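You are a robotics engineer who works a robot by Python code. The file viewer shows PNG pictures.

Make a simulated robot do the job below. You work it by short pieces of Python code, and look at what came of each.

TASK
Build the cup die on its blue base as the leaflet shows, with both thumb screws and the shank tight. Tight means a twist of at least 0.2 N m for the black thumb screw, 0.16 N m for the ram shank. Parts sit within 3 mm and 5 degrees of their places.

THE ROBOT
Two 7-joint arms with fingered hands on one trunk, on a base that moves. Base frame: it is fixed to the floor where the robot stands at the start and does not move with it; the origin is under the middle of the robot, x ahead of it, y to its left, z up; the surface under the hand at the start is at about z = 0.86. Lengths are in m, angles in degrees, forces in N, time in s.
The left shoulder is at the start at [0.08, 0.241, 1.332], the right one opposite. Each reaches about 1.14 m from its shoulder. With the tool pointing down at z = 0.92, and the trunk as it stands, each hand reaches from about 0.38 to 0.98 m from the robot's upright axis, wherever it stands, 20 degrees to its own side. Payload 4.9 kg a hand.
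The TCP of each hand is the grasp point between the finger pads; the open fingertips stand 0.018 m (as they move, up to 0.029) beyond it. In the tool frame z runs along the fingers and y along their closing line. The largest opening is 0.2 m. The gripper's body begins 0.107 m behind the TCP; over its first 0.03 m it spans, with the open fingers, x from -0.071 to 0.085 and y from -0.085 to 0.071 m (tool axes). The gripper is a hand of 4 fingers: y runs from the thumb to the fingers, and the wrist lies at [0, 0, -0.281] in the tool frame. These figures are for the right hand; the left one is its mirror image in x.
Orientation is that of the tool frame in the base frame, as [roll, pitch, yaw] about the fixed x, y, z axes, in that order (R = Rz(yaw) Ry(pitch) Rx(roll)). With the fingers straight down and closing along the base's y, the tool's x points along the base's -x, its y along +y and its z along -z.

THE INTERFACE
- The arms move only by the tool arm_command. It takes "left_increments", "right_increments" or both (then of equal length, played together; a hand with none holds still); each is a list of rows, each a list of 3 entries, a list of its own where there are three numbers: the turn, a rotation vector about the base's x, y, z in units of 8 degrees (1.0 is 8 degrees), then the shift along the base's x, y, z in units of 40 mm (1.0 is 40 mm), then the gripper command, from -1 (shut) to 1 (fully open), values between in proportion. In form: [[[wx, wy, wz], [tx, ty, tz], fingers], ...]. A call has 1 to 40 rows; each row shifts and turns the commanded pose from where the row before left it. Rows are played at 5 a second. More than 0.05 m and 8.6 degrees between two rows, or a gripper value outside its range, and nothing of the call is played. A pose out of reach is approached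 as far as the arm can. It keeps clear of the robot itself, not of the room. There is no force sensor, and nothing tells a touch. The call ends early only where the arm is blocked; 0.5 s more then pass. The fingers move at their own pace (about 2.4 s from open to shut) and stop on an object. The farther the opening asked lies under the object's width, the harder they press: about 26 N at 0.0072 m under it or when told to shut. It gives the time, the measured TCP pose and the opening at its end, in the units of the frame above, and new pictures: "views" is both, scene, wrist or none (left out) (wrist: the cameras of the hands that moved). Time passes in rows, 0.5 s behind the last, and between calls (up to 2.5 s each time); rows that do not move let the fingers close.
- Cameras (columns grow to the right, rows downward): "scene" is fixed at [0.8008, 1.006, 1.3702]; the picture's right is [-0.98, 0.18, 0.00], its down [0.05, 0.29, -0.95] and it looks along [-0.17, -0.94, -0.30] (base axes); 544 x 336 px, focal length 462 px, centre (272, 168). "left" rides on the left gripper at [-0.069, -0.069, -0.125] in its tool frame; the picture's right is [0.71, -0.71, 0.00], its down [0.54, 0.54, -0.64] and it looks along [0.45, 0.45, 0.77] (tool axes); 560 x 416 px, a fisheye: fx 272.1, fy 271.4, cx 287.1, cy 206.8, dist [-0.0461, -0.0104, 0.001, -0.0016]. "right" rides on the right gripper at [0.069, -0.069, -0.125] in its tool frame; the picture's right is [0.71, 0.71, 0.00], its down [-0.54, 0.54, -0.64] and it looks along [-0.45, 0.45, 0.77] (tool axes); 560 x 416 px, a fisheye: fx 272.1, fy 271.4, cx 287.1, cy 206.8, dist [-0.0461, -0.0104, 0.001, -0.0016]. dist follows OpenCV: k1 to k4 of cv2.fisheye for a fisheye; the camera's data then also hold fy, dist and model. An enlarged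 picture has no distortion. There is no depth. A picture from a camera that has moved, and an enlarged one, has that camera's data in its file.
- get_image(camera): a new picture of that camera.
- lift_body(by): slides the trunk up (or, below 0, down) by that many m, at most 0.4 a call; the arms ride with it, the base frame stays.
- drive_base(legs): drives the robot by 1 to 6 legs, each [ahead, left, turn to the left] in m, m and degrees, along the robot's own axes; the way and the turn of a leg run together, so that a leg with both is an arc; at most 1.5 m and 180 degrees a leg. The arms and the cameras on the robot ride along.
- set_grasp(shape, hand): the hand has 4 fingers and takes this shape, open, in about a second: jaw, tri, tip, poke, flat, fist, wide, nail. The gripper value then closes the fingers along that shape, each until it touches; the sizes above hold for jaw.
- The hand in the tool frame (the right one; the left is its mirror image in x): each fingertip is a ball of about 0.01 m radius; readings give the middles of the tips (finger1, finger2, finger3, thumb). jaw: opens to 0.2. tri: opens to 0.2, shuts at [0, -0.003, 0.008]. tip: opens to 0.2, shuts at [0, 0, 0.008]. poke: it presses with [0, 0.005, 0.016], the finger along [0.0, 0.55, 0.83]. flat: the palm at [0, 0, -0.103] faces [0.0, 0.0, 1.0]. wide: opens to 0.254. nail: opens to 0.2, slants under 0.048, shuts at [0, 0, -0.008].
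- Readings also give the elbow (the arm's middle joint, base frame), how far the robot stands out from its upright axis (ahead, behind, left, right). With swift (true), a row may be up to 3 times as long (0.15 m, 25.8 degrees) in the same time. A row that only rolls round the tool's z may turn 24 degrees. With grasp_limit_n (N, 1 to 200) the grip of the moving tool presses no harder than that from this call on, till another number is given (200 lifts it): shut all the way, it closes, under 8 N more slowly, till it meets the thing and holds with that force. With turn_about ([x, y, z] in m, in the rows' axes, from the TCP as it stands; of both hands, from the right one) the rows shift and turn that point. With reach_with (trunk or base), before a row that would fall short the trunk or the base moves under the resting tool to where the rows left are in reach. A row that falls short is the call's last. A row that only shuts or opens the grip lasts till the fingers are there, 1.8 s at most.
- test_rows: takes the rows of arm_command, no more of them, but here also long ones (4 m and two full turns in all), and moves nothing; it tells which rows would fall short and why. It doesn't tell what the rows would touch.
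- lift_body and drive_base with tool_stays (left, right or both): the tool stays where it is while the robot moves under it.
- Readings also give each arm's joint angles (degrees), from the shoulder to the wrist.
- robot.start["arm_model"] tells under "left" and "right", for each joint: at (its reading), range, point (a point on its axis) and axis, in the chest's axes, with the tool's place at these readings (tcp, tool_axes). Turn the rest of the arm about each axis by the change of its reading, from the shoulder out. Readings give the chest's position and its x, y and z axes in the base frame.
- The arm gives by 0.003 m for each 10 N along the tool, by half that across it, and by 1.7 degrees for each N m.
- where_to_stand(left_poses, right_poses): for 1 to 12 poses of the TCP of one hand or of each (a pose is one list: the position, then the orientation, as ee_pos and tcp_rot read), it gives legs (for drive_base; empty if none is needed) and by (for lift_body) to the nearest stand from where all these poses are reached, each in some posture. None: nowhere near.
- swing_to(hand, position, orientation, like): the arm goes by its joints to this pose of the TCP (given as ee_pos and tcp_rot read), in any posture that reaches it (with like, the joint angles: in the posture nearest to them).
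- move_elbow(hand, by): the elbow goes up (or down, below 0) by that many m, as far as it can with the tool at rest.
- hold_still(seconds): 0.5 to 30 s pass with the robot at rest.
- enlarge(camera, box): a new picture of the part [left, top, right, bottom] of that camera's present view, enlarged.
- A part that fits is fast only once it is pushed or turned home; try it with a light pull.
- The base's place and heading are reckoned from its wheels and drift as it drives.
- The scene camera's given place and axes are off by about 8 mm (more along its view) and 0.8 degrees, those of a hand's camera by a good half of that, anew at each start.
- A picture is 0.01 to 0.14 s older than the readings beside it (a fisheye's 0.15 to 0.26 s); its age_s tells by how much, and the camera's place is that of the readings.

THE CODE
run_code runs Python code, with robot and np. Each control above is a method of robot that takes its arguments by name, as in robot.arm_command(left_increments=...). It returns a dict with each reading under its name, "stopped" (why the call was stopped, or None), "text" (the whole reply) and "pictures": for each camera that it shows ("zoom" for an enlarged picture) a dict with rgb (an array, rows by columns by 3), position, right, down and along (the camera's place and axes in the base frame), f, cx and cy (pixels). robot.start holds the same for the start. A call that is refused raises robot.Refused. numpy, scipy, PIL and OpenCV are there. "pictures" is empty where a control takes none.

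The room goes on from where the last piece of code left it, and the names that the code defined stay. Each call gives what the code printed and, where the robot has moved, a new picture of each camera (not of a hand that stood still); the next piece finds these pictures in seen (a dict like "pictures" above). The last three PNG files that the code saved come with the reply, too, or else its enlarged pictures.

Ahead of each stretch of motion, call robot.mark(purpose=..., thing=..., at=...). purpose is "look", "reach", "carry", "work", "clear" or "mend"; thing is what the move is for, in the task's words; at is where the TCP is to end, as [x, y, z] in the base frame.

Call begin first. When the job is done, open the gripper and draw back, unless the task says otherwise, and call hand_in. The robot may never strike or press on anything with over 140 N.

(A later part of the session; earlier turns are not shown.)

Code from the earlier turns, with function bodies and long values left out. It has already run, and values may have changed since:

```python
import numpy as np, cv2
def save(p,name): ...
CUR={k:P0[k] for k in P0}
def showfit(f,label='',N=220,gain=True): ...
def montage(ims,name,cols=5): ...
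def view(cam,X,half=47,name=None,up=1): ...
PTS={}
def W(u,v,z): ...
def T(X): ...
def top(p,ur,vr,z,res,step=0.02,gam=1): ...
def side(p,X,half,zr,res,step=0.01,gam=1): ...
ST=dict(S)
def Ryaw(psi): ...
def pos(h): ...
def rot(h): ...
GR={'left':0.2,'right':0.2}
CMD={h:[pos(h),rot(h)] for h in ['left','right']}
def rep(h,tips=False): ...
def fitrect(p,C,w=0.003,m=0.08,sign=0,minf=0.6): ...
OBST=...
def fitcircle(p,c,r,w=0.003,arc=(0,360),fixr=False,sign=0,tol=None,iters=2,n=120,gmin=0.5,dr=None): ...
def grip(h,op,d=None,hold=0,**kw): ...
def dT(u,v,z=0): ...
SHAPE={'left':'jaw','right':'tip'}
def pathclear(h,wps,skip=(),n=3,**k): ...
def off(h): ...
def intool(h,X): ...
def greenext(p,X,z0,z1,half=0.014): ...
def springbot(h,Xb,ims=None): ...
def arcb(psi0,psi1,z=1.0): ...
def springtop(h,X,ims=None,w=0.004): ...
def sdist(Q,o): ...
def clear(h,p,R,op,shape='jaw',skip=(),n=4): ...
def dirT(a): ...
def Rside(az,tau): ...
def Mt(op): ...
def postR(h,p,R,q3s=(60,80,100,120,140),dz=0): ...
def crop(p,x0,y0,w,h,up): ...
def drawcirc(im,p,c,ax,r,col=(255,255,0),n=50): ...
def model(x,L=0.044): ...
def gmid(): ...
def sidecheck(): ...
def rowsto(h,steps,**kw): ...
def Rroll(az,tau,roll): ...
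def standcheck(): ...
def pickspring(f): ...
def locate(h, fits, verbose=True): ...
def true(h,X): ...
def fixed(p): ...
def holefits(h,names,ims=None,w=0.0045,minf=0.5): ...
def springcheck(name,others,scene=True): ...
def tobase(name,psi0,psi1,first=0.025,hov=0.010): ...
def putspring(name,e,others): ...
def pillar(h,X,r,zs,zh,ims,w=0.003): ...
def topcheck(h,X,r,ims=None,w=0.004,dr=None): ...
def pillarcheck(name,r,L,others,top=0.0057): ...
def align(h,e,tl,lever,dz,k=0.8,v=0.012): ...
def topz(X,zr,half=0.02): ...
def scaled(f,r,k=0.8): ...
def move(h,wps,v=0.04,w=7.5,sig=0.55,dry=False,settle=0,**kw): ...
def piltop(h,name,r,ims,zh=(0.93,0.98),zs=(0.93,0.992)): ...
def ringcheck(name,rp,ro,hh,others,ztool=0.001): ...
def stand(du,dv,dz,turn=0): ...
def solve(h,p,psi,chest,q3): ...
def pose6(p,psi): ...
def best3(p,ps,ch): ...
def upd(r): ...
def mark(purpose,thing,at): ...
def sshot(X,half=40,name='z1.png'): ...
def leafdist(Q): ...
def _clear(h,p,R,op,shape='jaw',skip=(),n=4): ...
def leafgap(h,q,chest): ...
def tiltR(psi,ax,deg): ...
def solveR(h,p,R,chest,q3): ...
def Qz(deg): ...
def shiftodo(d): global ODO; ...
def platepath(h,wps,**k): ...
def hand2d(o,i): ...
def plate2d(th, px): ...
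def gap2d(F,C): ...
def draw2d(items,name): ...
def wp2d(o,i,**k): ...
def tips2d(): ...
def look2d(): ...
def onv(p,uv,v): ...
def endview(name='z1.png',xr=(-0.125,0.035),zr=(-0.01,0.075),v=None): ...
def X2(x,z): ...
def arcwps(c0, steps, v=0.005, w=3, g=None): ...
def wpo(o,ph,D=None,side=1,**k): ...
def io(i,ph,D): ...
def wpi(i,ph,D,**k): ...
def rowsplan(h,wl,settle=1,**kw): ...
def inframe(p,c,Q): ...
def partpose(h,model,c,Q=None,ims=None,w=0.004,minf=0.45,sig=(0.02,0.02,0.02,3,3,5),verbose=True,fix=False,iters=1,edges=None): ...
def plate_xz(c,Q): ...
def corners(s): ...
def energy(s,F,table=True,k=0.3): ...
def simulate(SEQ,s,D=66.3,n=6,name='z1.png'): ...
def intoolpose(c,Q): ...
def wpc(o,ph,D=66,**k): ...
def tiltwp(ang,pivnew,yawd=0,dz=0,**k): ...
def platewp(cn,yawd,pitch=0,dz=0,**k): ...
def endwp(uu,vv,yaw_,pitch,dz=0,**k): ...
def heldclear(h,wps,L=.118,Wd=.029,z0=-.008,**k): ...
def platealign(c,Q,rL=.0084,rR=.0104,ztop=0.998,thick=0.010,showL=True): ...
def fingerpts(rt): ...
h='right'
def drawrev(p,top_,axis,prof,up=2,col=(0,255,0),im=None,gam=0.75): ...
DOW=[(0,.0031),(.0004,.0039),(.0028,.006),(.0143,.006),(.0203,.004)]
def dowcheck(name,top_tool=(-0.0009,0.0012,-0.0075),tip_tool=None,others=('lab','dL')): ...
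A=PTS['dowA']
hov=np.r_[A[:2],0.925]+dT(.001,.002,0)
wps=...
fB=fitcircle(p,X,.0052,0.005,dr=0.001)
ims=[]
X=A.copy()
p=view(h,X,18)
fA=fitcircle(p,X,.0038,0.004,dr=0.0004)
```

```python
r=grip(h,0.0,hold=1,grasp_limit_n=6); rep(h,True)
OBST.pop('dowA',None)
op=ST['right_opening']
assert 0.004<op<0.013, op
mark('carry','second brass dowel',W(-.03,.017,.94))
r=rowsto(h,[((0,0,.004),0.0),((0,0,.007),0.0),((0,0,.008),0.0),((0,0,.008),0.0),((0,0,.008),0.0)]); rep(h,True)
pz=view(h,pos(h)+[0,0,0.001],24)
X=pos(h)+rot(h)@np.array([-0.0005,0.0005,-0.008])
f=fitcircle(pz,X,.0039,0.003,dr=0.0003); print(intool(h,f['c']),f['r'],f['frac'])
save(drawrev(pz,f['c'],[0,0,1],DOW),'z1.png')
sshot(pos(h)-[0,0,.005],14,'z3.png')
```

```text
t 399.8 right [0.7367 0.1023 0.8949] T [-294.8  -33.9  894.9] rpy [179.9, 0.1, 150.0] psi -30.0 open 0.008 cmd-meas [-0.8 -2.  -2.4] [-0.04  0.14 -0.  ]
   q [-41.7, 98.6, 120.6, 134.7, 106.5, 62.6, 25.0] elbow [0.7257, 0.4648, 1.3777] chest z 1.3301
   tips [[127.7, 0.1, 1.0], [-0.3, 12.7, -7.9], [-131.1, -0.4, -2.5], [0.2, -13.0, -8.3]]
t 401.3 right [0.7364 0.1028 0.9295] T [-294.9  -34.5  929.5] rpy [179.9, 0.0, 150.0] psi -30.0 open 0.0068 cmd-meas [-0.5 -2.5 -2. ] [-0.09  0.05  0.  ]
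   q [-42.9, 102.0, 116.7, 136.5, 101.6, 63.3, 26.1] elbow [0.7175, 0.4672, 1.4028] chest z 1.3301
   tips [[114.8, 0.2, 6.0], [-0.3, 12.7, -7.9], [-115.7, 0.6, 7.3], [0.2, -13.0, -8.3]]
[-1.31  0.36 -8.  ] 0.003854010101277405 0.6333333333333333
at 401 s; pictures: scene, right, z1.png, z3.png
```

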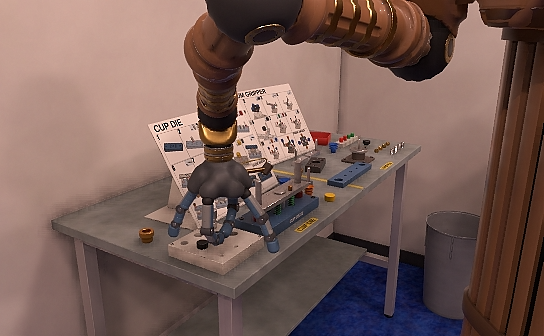

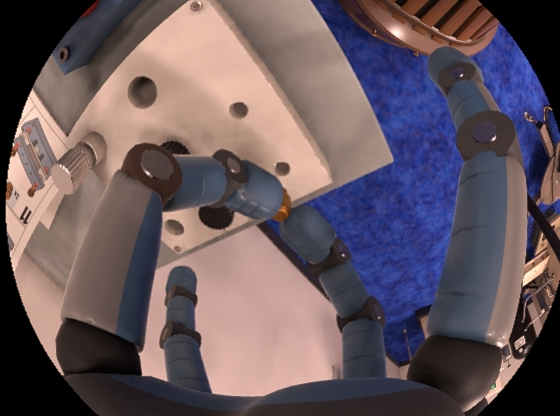

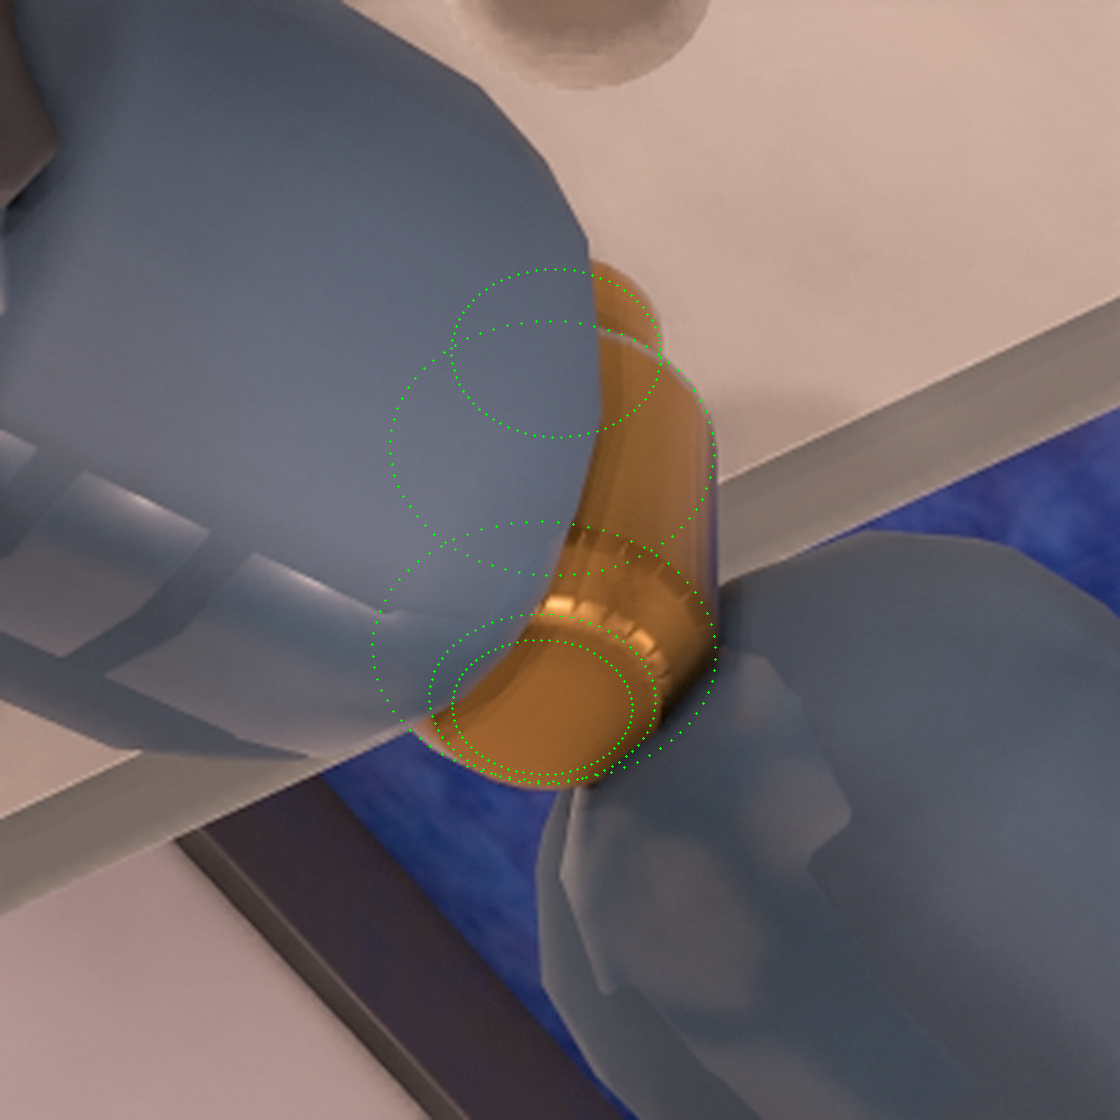

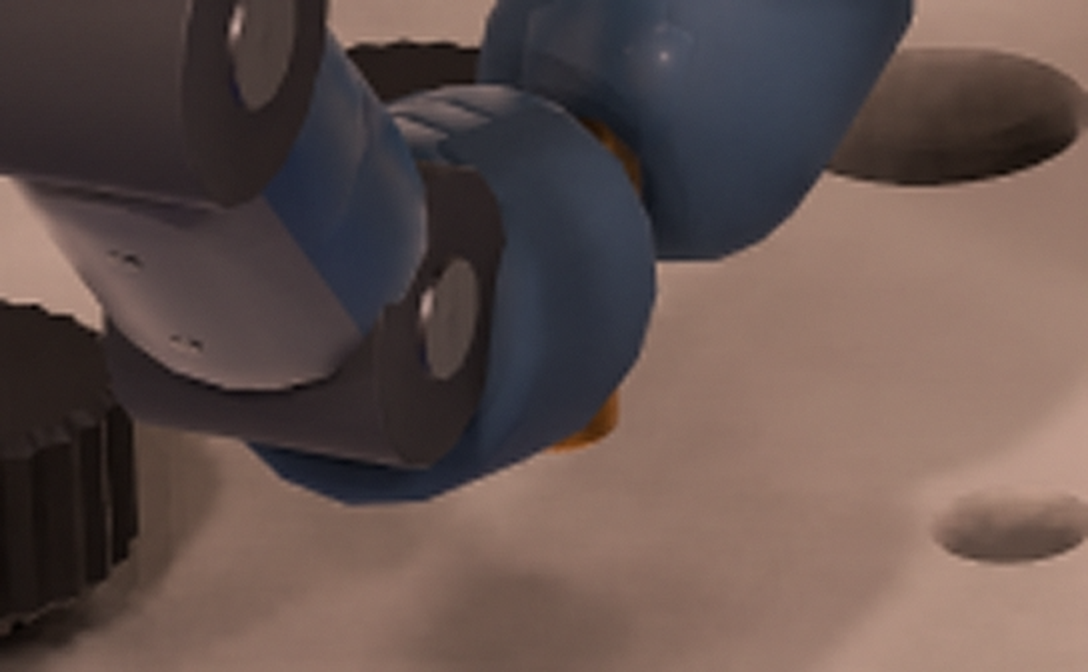

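```python
top2=(-0.0011,0.0002,-0.0082); tipoff=np.array([-0.0008,0.0001,0.0121])
tgt=PTS['dL']-Ryaw(17)@tipoff+[0,0,0.007]+dT(.0022,.0015,0)
wps=[dict(p=W(-.265,-.03,1.0),psi=-20),dict(p=W(-.18,-.015,1.03),psi=0),dict(p=W(-.075,.008,1.03),psi=15),dict(p=W(-.032,.017,1.005),psi=17),dict(p=tgt+[0,0,0.02]),dict(p=tgt,v=0.012)]
GR[h]=0.01
pathclear(h,wps,n=6,v=0.03,sig=0.7)
GR[h]=0.0
move(h,wps,v=0.03,sig=0.7,dry=True)
```

```text
clear [(0.6, 'strip', 'f2'), (9.6, 'punch', 'f2'), (12.2, 'pilL', 'f2'), (12.7, 'sBL', 'f2'), (14.5, 'sFL', 'f2'), (24.9, 'pilR', 'f1')]
16 every row is in reach
at 401 s; pictures: scene
```

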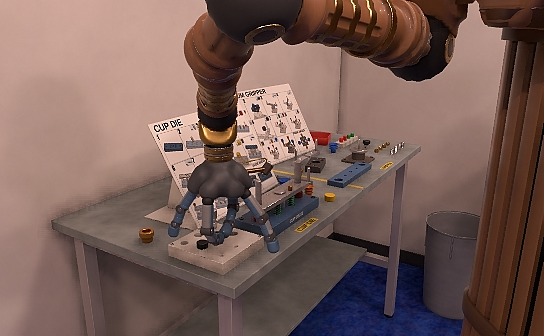

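```python
tgt=PTS['dL']-Ryaw(8)@tipoff+[0,0,0.007]+dT(.0022,.0015,0)
wps=[dict(p=W(-.265,-.03,1.0),psi=-22),dict(p=W(-.18,-.015,1.03),psi=-6),dict(p=W(-.075,.008,1.03),psi=6),dict(p=W(-.032,.017,1.005),psi=8),dict(p=tgt+[0,0,0.02]),dict(p=tgt,v=0.012)]
move(h,wps,v=0.03,sig=0.7,settle=1); rep(h,True)
dowcheck('dL',top2,others=('lab',))
```

```text
t 404.8 right [ 0.5905 -0.125   0.9563] T [-29.4  17.1 956.3] rpy [-180.0, 0.0, -172.3] psi 7.7 open 0.0068 cmd-meas [-0.9 -2.3 -2.7] [0.  0.  0.3]
   q [-3.9, 100.4, 111.1, 136.0, 98.2, 68.1, -49.8] elbow [0.8097, 0.1833, 1.3957] chest z 1.3301
   tips [[114.8, 0.2, 6.0], [-0.3, 12.7, -7.9], [-115.7, 0.6, 7.3], [0.2, -13.0, -8.3]]
fix T [-0.96 -1.39  0.68] [0. 0. 0.] res [0.1]
tip-hole [-1.02 -0.83 10.38] scene lat 0.1372090902420705
at 405 s; pictures: scene, right, z1.png, z2.png
```

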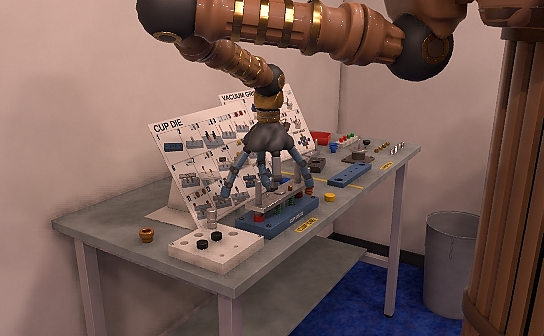

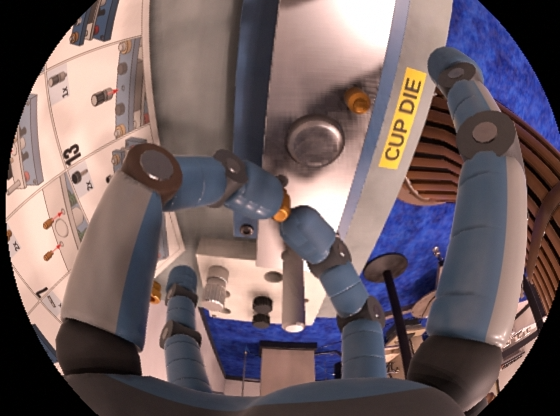

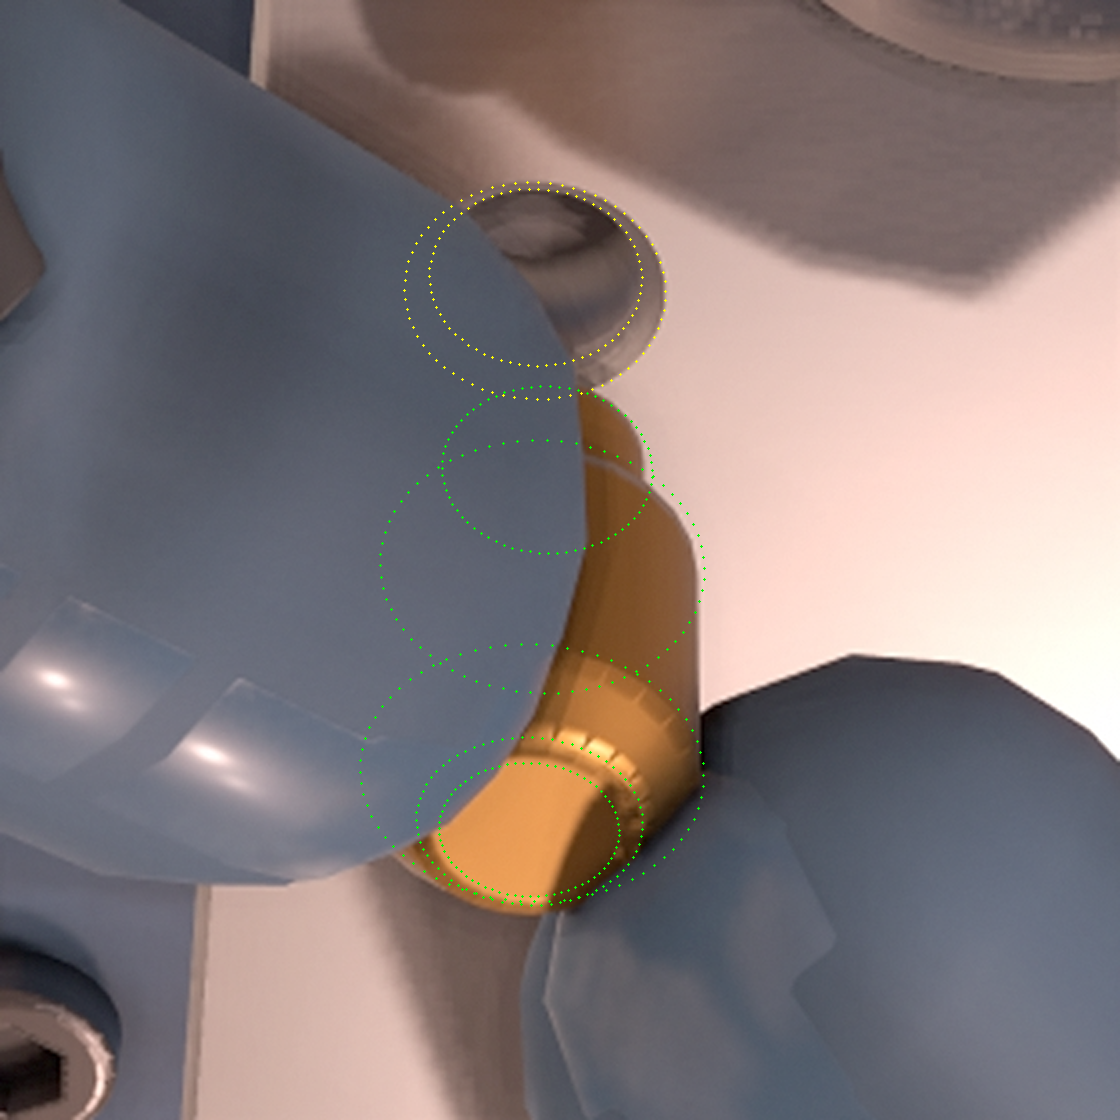

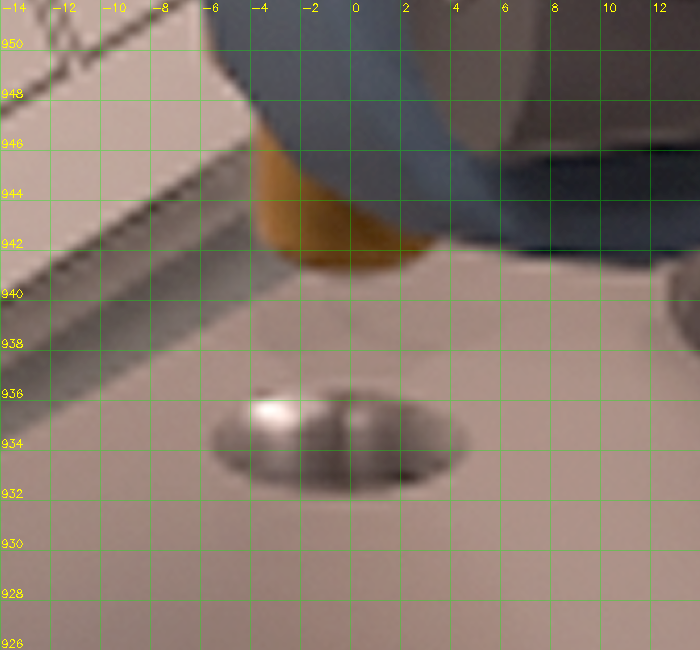

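```python
rowsto(h,[(dT(.0008,.0006,-.003),0),(dT(0,0,-.0035),0),(dT(0,0,-.003),0),(dT(0,0,-.003),0),(dT(0,0,-.0017),0),((0,0,0),0)]); rep(h,True)
pz=view(h,pos(h)-[0,0,0.006],28); X=pos(h)+rot(h)@np.array(top2)
save(drawrev(pz,X,rot(h)@(np.array(top2)-tipoff),DOW,up=2),'z1.png')
```

```text
t 406.1 right [ 0.5894 -0.1255  0.9411] T [-28.3  16.7 941.1] rpy [-180.0, 0.0, -172.3] psi 7.7 open 0.0068 cmd-meas [ 0.1 -2.8 -1.7] [0.  0.  0.3]
   q [-3.3, 99.1, 112.9, 135.4, 100.3, 67.8, -50.2] elbow [0.813, 0.1753, 1.3878] chest z 1.3301
   tips [[114.8, 0.2, 6.0], [-0.3, 12.7, -7.9], [-115.7, 0.6, 7.3], [0.2, -13.0, -8.3]]
at 406 s; pictures: scene, right, z1.png
```

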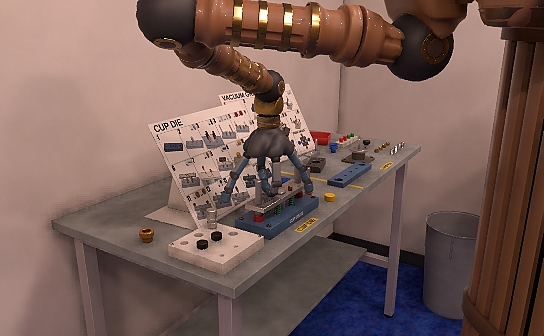

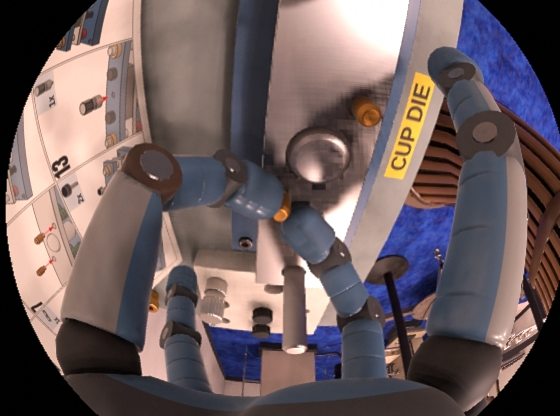

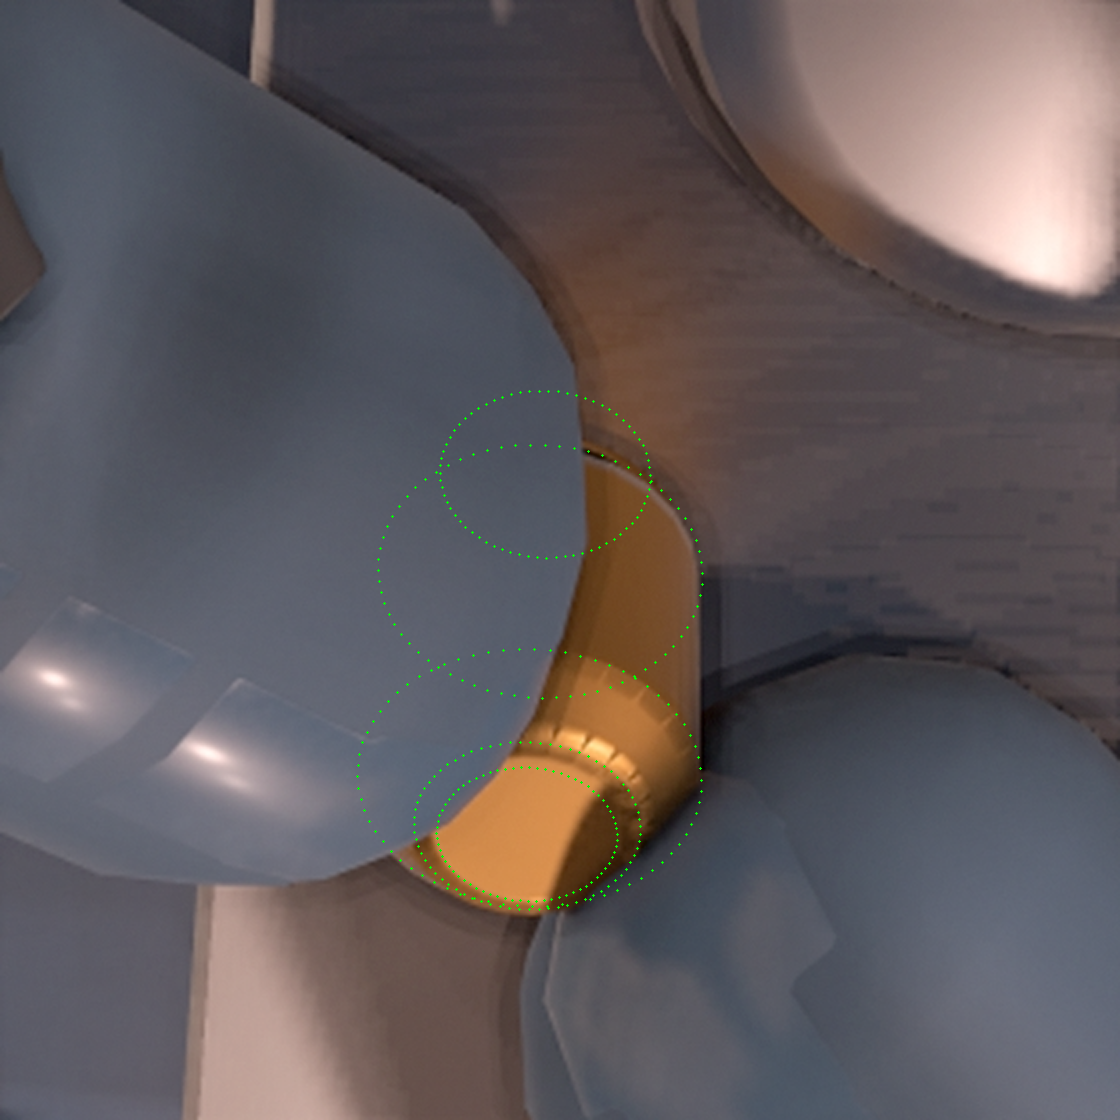

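```python
mark('clear','second brass dowel',pos(h)+[0,0,.03])
r=grip(h,0.024,d=(0,0,0.0005),grasp_limit_n=200); rep(h,True)
OBST['dowL']=('c',-.03,.017,.006,.949)
save(view(h,PTS['dL'],35),'z1.png')
DB=W(.4573,.1259,.8842)
wps=[dict(d=(0,0,.03)),dict(p=W(-.015,.02,1.005)),dict(p=W(.04,.03,1.035)),dict(p=W(.2,.06,1.035),psi=12),dict(p=np.r_[DB[:2],0.975],psi=18.7)]
pathclear(h,wps,n=6,skip=('strip','dowL','punch','sFL','sBL'))
move(h,wps,dry=True)
move(h,wps+[dict(p=np.r_[DB[:2],0.875])],dry=True)
```

```text
t 407.8 right [ 0.5893 -0.1256  0.9414] T [-28.1  16.7 941.4] rpy [-179.9, 0.0, -172.3] psi 7.7 open 0.0233 cmd-meas [ 0.2 -2.7 -1.5] [0.1  0.01 0.3 ]
   q [-3.3, 99.1, 112.8, 135.4, 100.3, 67.8, -50.2] elbow [0.813, 0.1753, 1.3878] chest z 1.3301
   tips [[144.4, 0.7, -11.8], [0.1, 22.4, -7.8], [-143.6, 0.4, -10.4], [-0.1, -21.5, -8.2]]
clear [(21.7, 'pilR', 'f2'), (26.7, 'pilL', 'f2'), (35.7, 'leaflet', 'f3'), (37.9, 'sBR', 'th'), (43.4, 'pin', 'f1'), (46.7, 'base', 'f2')]
16 every row is in reach
18 every row is in reach
at 408 s; pictures: scene, right, z1.png
```

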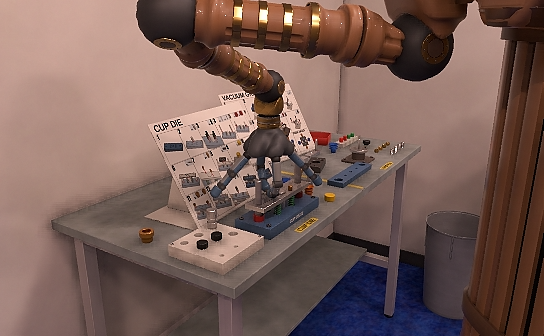

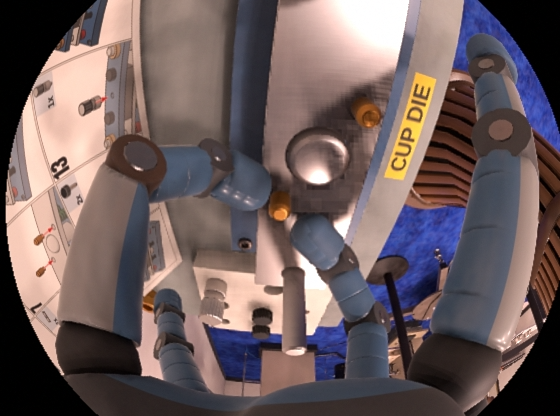

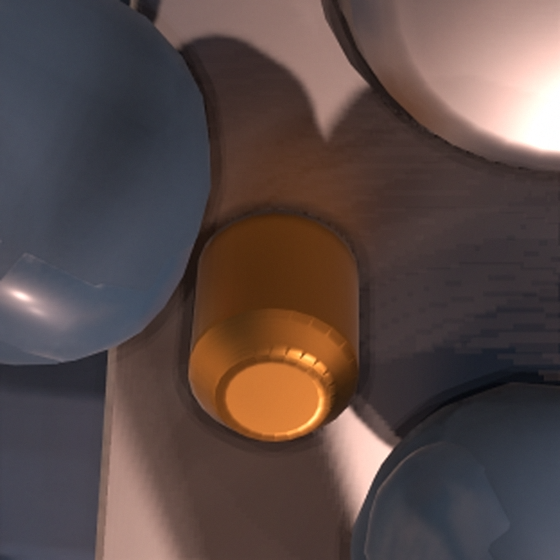

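```python
mark('reach','black die block',np.r_[DB[:2],0.881])
wps[-1]=dict(p=np.r_[DB[:2],0.99],psi=18.7)
move(h,wps,v=0.042,sig=0.6); rep(h)
r=upd(robot.set_grasp(shape='jaw',hand='right')); SHAPE[h]='jaw'; GR[h]=0.2; rep(h,True)
r=upd(robot.get_image(camera='right'))
save(top(view(h,DB,110),(.36,.58),(.03,.25),.8842,0.00022,0.01,0.6),'z1.png')
sshot(W(0,0,.94),40,'z2.png')
```

```text
t 411.9 right [ 0.3341 -0.5515  0.9917] T [456.2 125.9 991.7] rpy [-180.0, -0.1, -161.5] psi 18.5 open 0.0234 cmd-meas [-0.7 -0.8 -1.7] [ 0.03 -0.09  0.2 ]
   q [59.1, 93.9, 103.8, 71.5, 82.0, 78.2, -58.1] elbow [0.5582, -0.2131, 1.3539] chest z 1.331
t 412.8 right [ 0.3341 -0.5516  0.9916] T [456.3 126.  991.6] rpy [-180.0, -0.1, -161.5] psi 18.5 open 0.1929 cmd-meas [-0.7 -0.7 -1.6] [ 0.03 -0.09  0.2 ]
   q [59.2, 93.9, 103.8, 71.4, 81.9, 78.2, -58.1] elbow [0.5603, -0.2129, 1.349] chest z 1.331
   tips [[111.2, -0.6, 8.2], [0.1, 107.4, 8.8], [-111.0, 0.5, 8.1], [0.0, -107.9, 9.3]]
at 413 s; pictures: scene, right, z1.png, z2.png
```

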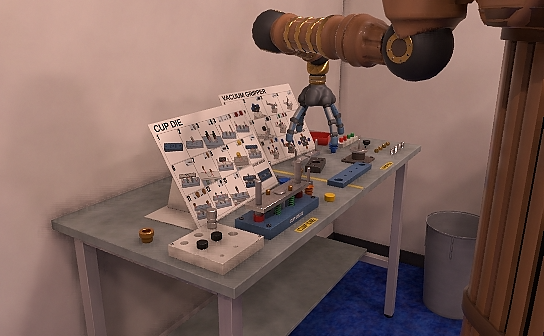

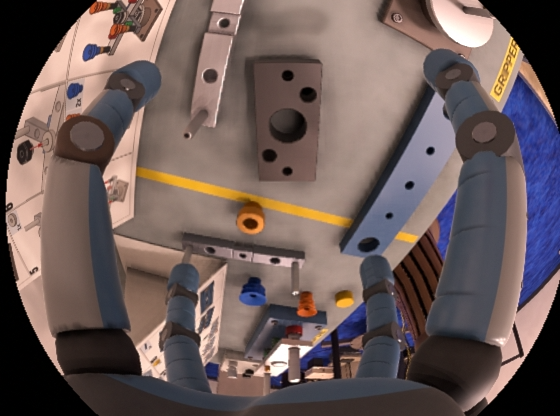

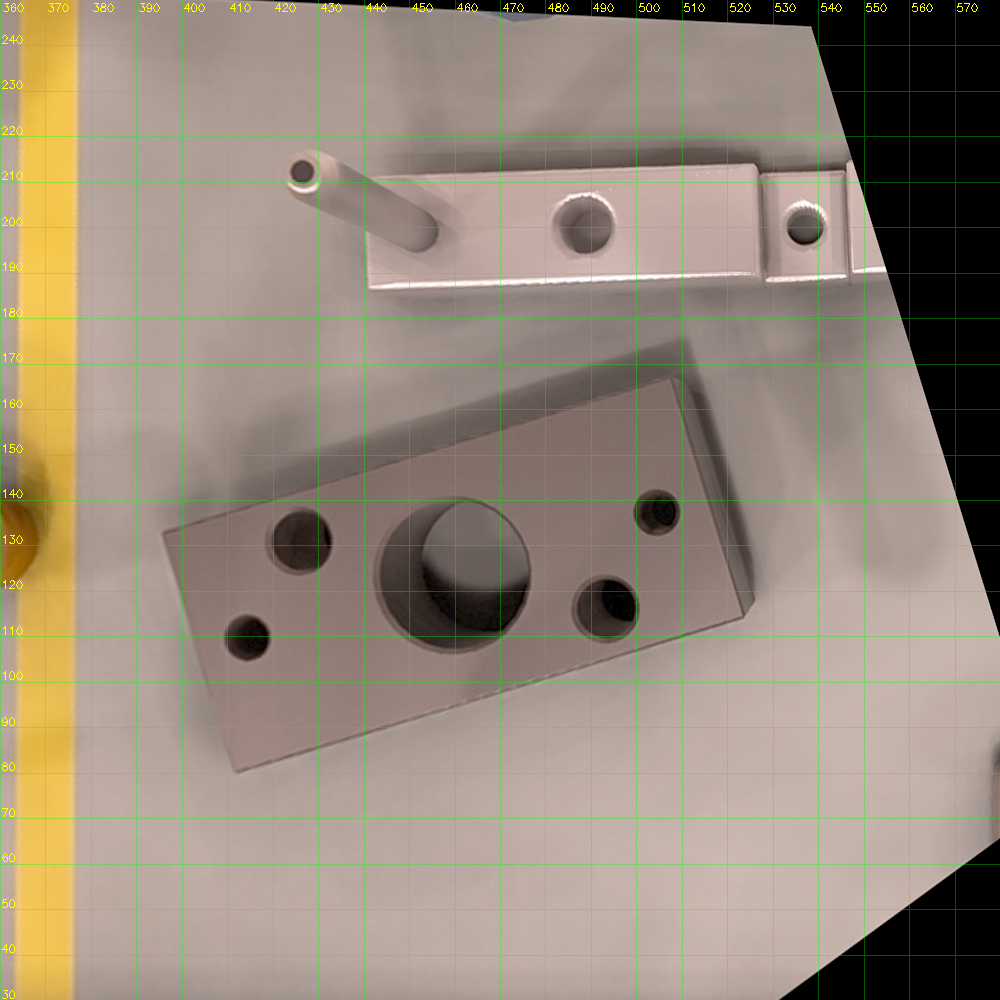

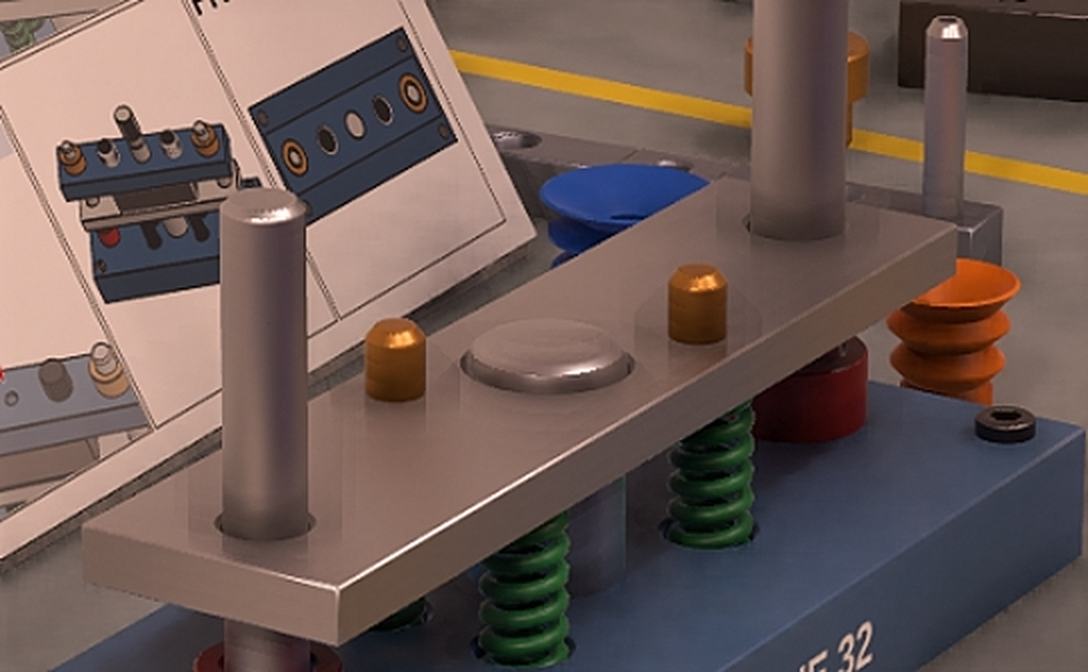

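```python
BLOCK={'C':(0,0,.0172),'aL':(-.03,.017,.0073),'aR':(.03,-.017,.0073),'tL':(-.047,0,.005),'tR':(.047,0,.005)}
ims=[]
cB,QB=partpose(h,BLOCK,W(.4593,.1236,.8842),Qz(17.2),ims,iters=2,sig=(0.02,0.02,0.02,.3,.3,5))
montage(ims,'z1.png')
p=view(h,cB,80); q=inframe(p,cB,QB)
C=[np.array([sx*.0585,sy*.0275,0]) for sx,sy in((-1,-1),(1,-1),(1,1),(-1,1))]
Qc,fr=fitrect(q,C,0.003); print(np.array([x for x in Qc if x is not None]).round(4)*1e3,fr)
p=view('scene',W(-.03,.2,1.0),50); save(p,'z2.png')
```

```text
centre T [459.55 123.7  884.5 ] yaw 17.03 long-axis rise 0.01 cross rise -0.01 from TCP (T axes) [   3.24   -2.26 -107.1 ]
    [('C', 34.82, 0.88, 0.1), ('aL', 15.11, 0.88, 0.1), ('aR', 15.11, 1.0, 0.1), ('tL', 10.26, 1.0, 0.1), ('tR', 10.3, 1.0, 0.1)] [] []
[[-58.6 -28.    0. ]
 [ 58.3 -28.    0. ]
 [ 58.3  27.2   0. ]
 [-58.6  27.1   0. ]] [1.0, 1.0, 1.0, 1.0]
at 413 s; pictures: z1.png, z2.png
```

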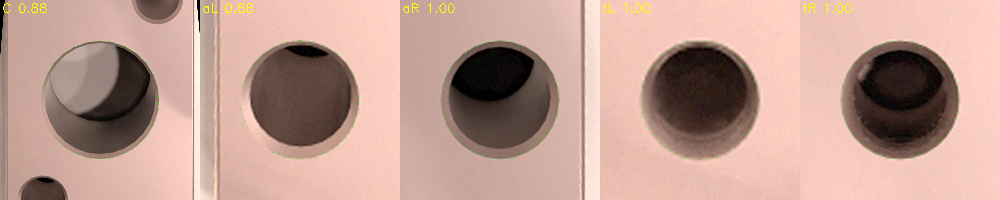

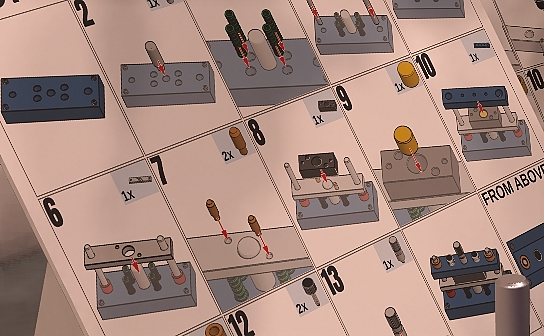

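```python
OBST['dieblock']=('r',.45955,.1237,.0585,.0278,17.03,.8845); OBST['bar2']=('b',.437,.64,.190,.222,.876)
dd=CMD[h][0]-pos(h)
g0=np.r_[cB[:2],0.8815]+dd
wps=[dict(p=g0+[0,0,.05],psi=18.6,g=0.105),dict(p=g0+[0,0,.022],g=0.098,v=.015)]
pathclear(h,wps+[dict(p=g0)],n=5)
move(h,wps,sig=0.5,settle=1); rep(h,True)
cB,QB=partpose(h,BLOCK,cB,QB,iters=2,sig=(0.02,0.02,0.02,.3,.3,5)); intoolpose(cB,QB)
```

```text
clear [(-1.7, 'bar2', 'th'), (0.7, 'table', 'f1'), (2.7, 'dieblock', 'f3'), (32.3, 'barpin3', 'th'), (62.9, 'bush2', 'f3')]
t 415.4 right [ 0.3291 -0.5493  0.9035] T [458.1 120.8 903.5] rpy [179.9, 0.0, -161.5] psi 18.5 open 0.0978 cmd-meas [ 0.4 -3.8 -1.6] [-0.09 -0.03  0.1 ]
   q [61.0, 87.8, 107.3, 68.2, 85.6, 73.2, -57.7] elbow [0.549, -0.2178, 1.3008] chest z 1.331
   tips [[58.5, -0.4, 7.4], [-0.1, 58.0, 8.3], [-57.8, 0.1, 7.7], [0.3, -58.9, 7.8]]
centre T [458.06 123.28 883.85] yaw 17.00 long-axis rise -0.11 cross rise 0.05 from TCP (T axes) [ -0.04   2.53 -19.65]
    [('C', 34.78, 0.9, 0.2), ('aL', 15.05, 0.93, 0.1), ('aR', 15.11, 1.0, 0.1), ('tL', 10.25, 1.0, 0.1), ('tR', 10.3, 1.0, 0.1)] [] []
in hand: centre (along,across,up) [  0.74   2.46 -19.64] yaw -0.13 rise-along -0.04 rise-across 0.12
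   tips in part frame [[41.0, -43.4, 12.4], [-41.7, -43.5, 11.4], [-41.8, 38.3, 11.8], [41.0, 39.1, 11.8]]
at 415 s; pictures: scene, right, 1389_zoom.png, 1390_zoom.png, 1391_zoom.png
```

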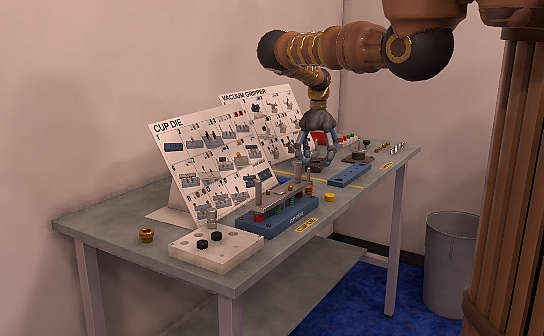

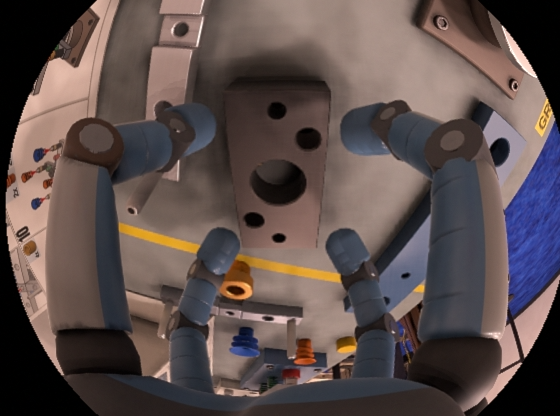

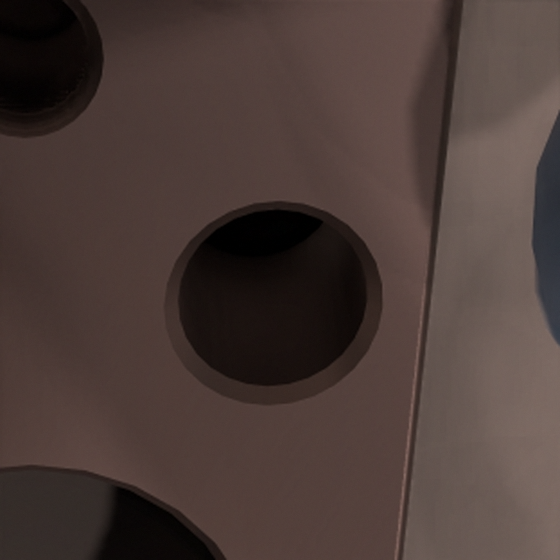

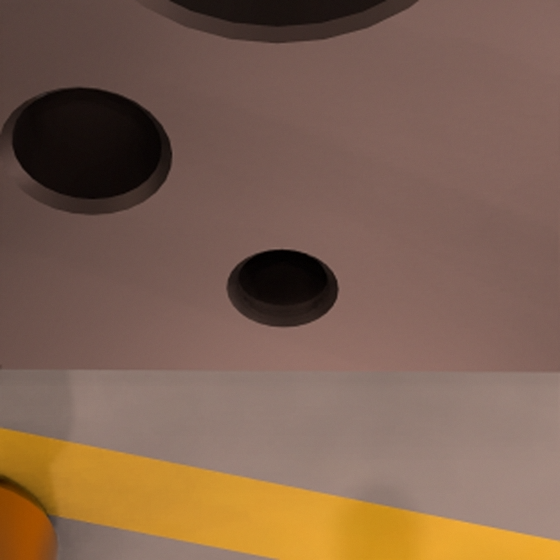

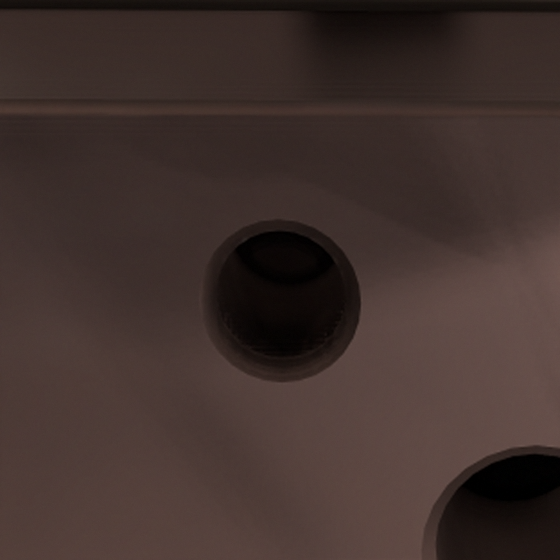

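```python
p=view(h,W(.485,.18,.876),75); save(top(p,(.44,.54),(.13,.225),.876,0.0001,0.005,0.6),'z1.png')
```

```text
at 415 s; pictures: z1.png
```

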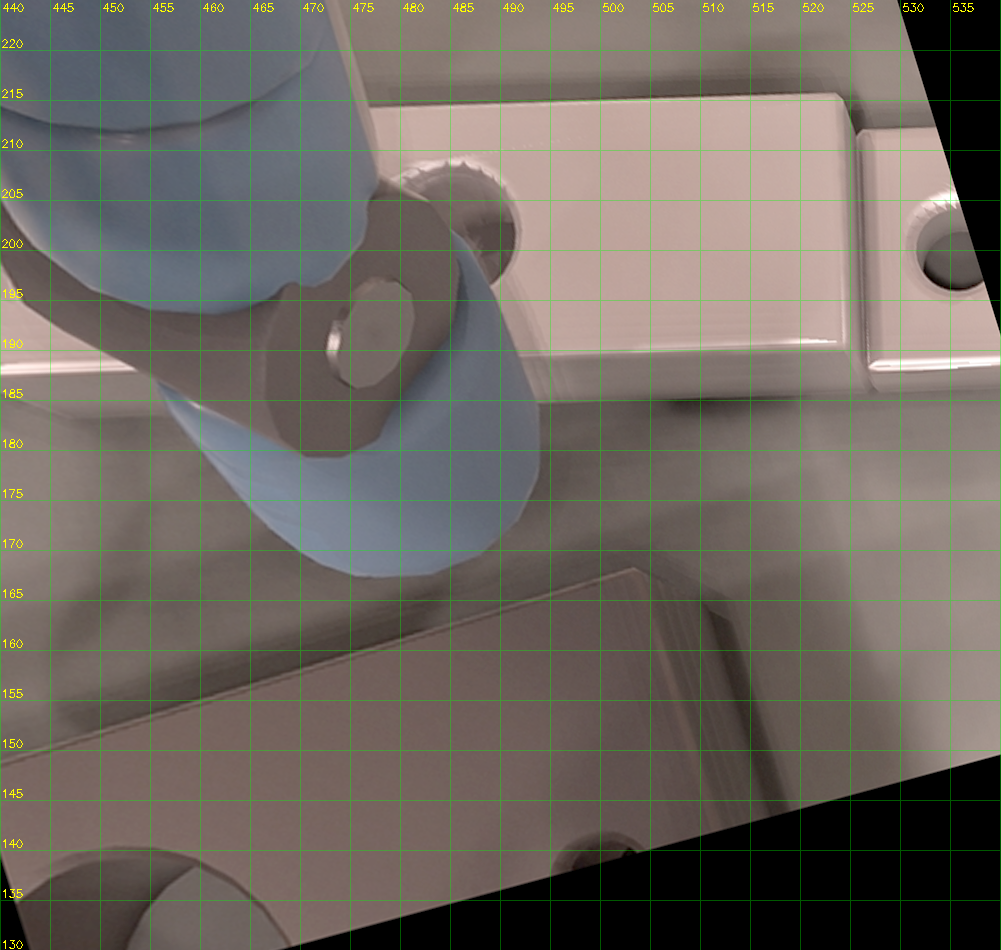

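```python
al=QB[:,0]; ac=QB[:,1]
move(h,[dict(d=-0.010*al+0.0012*ac+[0,0,-.008],v=.012),dict(d=(0,0,-.0147),v=.008)],sig=0.4,settle=1); rep(h,True)
cB,QB=partpose(h,BLOCK,cB,QB,iters=2,sig=(0.02,0.02,0.02,.3,.3,5)); intoolpose(cB,QB)
p=view(h,W(.485,.18,.876),75); save(p,'z1.png')
```

```text
t 416.5 right [ 0.3354 -0.5427  0.8807] T [449.  120.8 880.7] rpy [179.9, 0.0, -161.5] psi 18.5 open 0.0982 cmd-meas [-0.3 -2.  -1.5] [-0.09 -0.03  0.1 ]
   q [60.2, 86.5, 108.3, 69.0, 86.7, 71.7, -58.1] elbow [0.5534, -0.2129, 1.2934] chest z 1.331
   tips [[58.7, 0.0, 7.6], [0.1, 58.4, 8.2], [-58.5, 0.2, 8.2], [0.3, -58.9, 7.8]]
centre T [458.12 124.5  879.68] yaw 16.98 long-axis rise -0.15 cross rise 0.09 from TCP (T axes) [ 9.15  3.74 -1.02]
    [('C', 34.84, 0.93, 0.2), ('aL', 15.06, 0.92, 0.0), ('aR', 15.11, 1.0, 0.2), ('tL', 10.26, 1.0, 0.1), ('tR', 10.3, 1.0, 0.1)] [] []
in hand: centre (along,across,up) [ 9.84  0.88 -1.  ] yaw -0.16 rise-along -0.08 rise-across 0.16
   tips in part frame [[31.8, -42.3, -6.4], [-50.9, -42.4, -7.1], [-51.5, 40.2, -7.4], [31.9, 40.6, -6.9]]
at 417 s; pictures: scene, right, z1.png
```

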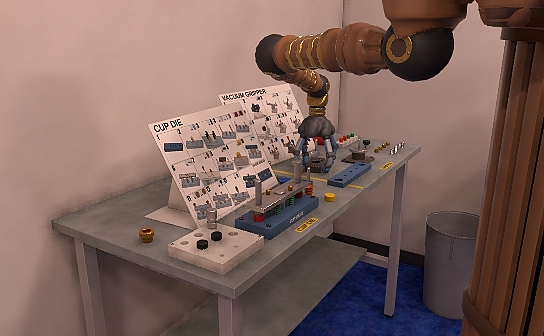

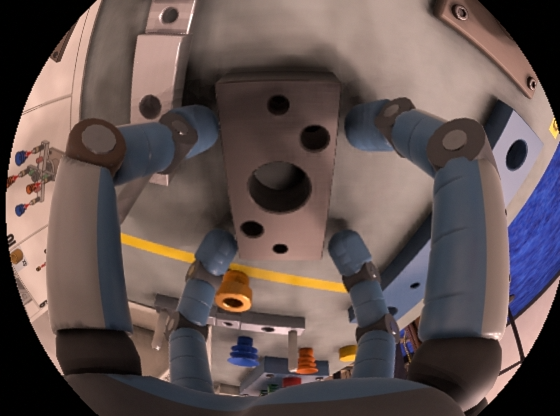

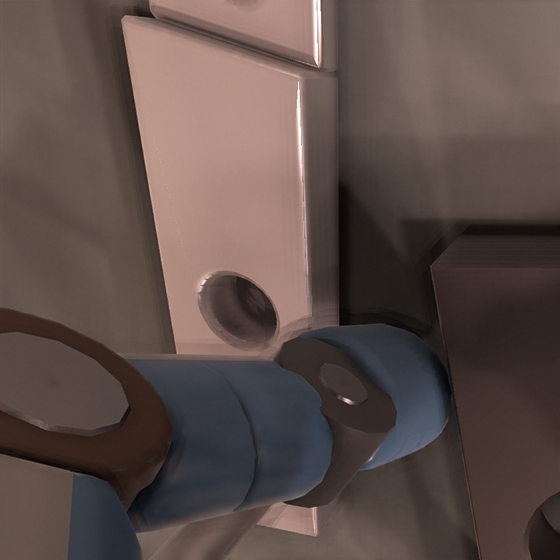

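```python
r=upd(robot.get_image(camera='right')); print({k:v for k,v in CUR[h].items() if k not in('rgb',)})
cB,QB=partpose(h,BLOCK,cB,QB,iters=2,sig=(0.02,0.02,0.02,.3,.3,5)); intoolpose(cB,QB)
tp=pos(h)+np.array(ST['right_fingertips'])@rot(h).T
ims=[]
for X in (tp[1],tp[0]):
    p=view('scene',np.r_[X[:2],0.88],14); ims.append(side(p,X,0.03,(0.85,0.915),0.00012,0.005,0.6))
montage(ims,'z1.png')
```

```text
{'position': array([ 0.2901, -0.6221,  1.0052]), 'right': array([-0.8952,  0.4457,  0.0009]), 'down': array([0.3414, 0.6843, 0.6443]), 'along': array([ 0.2866,  0.5771, -0.7647]), 'f': 272.1, 'cx': 287.1, 'cy': 206.8, 'fy': 271.4, 'dist': array([-0.0461, -0.0104,  0.001 , -0.0016]), 'model': 'fisheye', 'age_s': 0.249}
centre T [458.08 124.49 879.6 ] yaw 16.97 long-axis rise -0.21 cross rise 0.10 from TCP (T axes) [ 9.11  3.74 -1.1 ]
    [('C', 34.78, 0.94, 0.3), ('aL', 15.07, 0.9, 0.1), ('aR', 15.12, 1.0, 0.1), ('tL', 10.26, 1.0, 0.1), ('tR', 10.31, 0.99, 0.1)] [] []
in hand: centre (along,across,up) [ 9.81  0.89 -1.09] yaw -0.16 rise-along -0.14 rise-across 0.17
   tips in part frame [[31.8, -42.3, -6.3], [-50.9, -42.4, -7.1], [-51.4, 40.2, -7.4], [32.0, 40.6, -6.8]]
at 417 s; pictures: z1.png
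```

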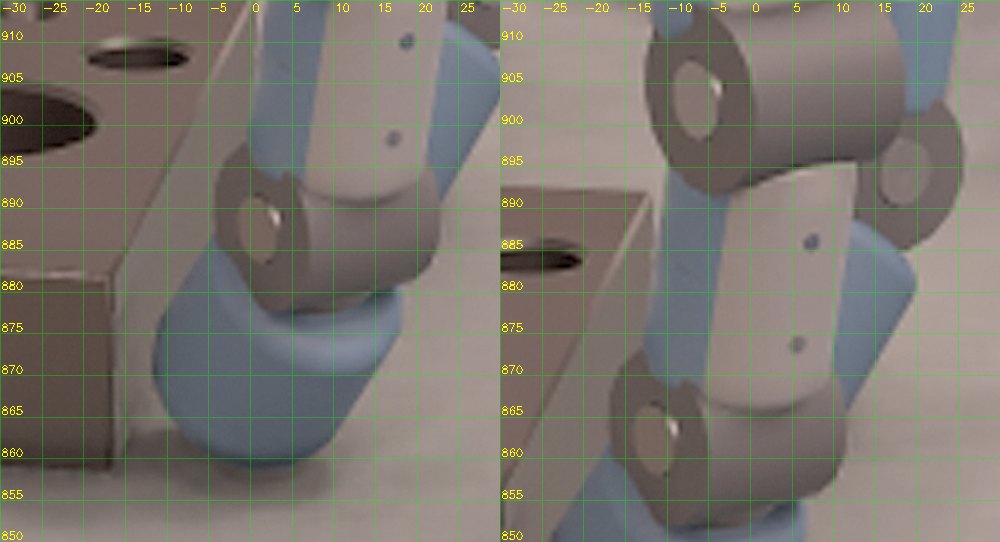

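```python
r=grip(h,0.05,hold=2,grasp_limit_n=24); rep(h,True)
cB,QB=partpose(h,BLOCK,cB+[0,0,.004],QB,iters=2,sig=(0.02,0.02,0.02,1,1,5)); intoolpose(cB,QB)
save(view(h,cB,110),'z1.png')
```

```text
t 418.2 right [ 0.3347 -0.5417  0.8799] T [448.7 119.6 879.9] rpy [180.0, 0.0, -161.5] psi 18.5 open 0.0782 cmd-meas [ 0.4 -3.  -0.7] [-0.  -0.   0.1]
   q [60.2, 86.5, 108.4, 69.2, 86.8, 71.6, -58.2] elbow [0.5537, -0.2135, 1.2907] chest z 1.3316
   tips [[44.0, 5.5, 5.9], [5.5, 42.2, 5.8], [-45.5, -4.9, 6.2], [0.2, -47.3, 7.7]]
centre T [457.7  121.86 883.65] yaw 16.01 long-axis rise -0.13 cross rise 0.03 from TCP (T axes) [8.97 2.3  3.75]
    [('C', 34.78, 0.91, 0.2), ('aL', 15.06, 0.94, 0.1), ('aR', 15.13, 1.0, 0.1), ('tL', 10.26, 1.0, 0.1), ('tR', 10.33, 0.87, 0.0)] [] []
in hand: centre (along,across,up) [ 9.25 -0.45  3.75] yaw -1.13 rise-along -0.13 rise-across 0.03
   tips in part frame [[18.7, -34.2, -9.6], [-34.5, -34.0, -9.6], [-38.6, 35.3, -10.1], [23.7, 34.2, -11.4]]
at 418 s; pictures: scene, right, z1.png
```

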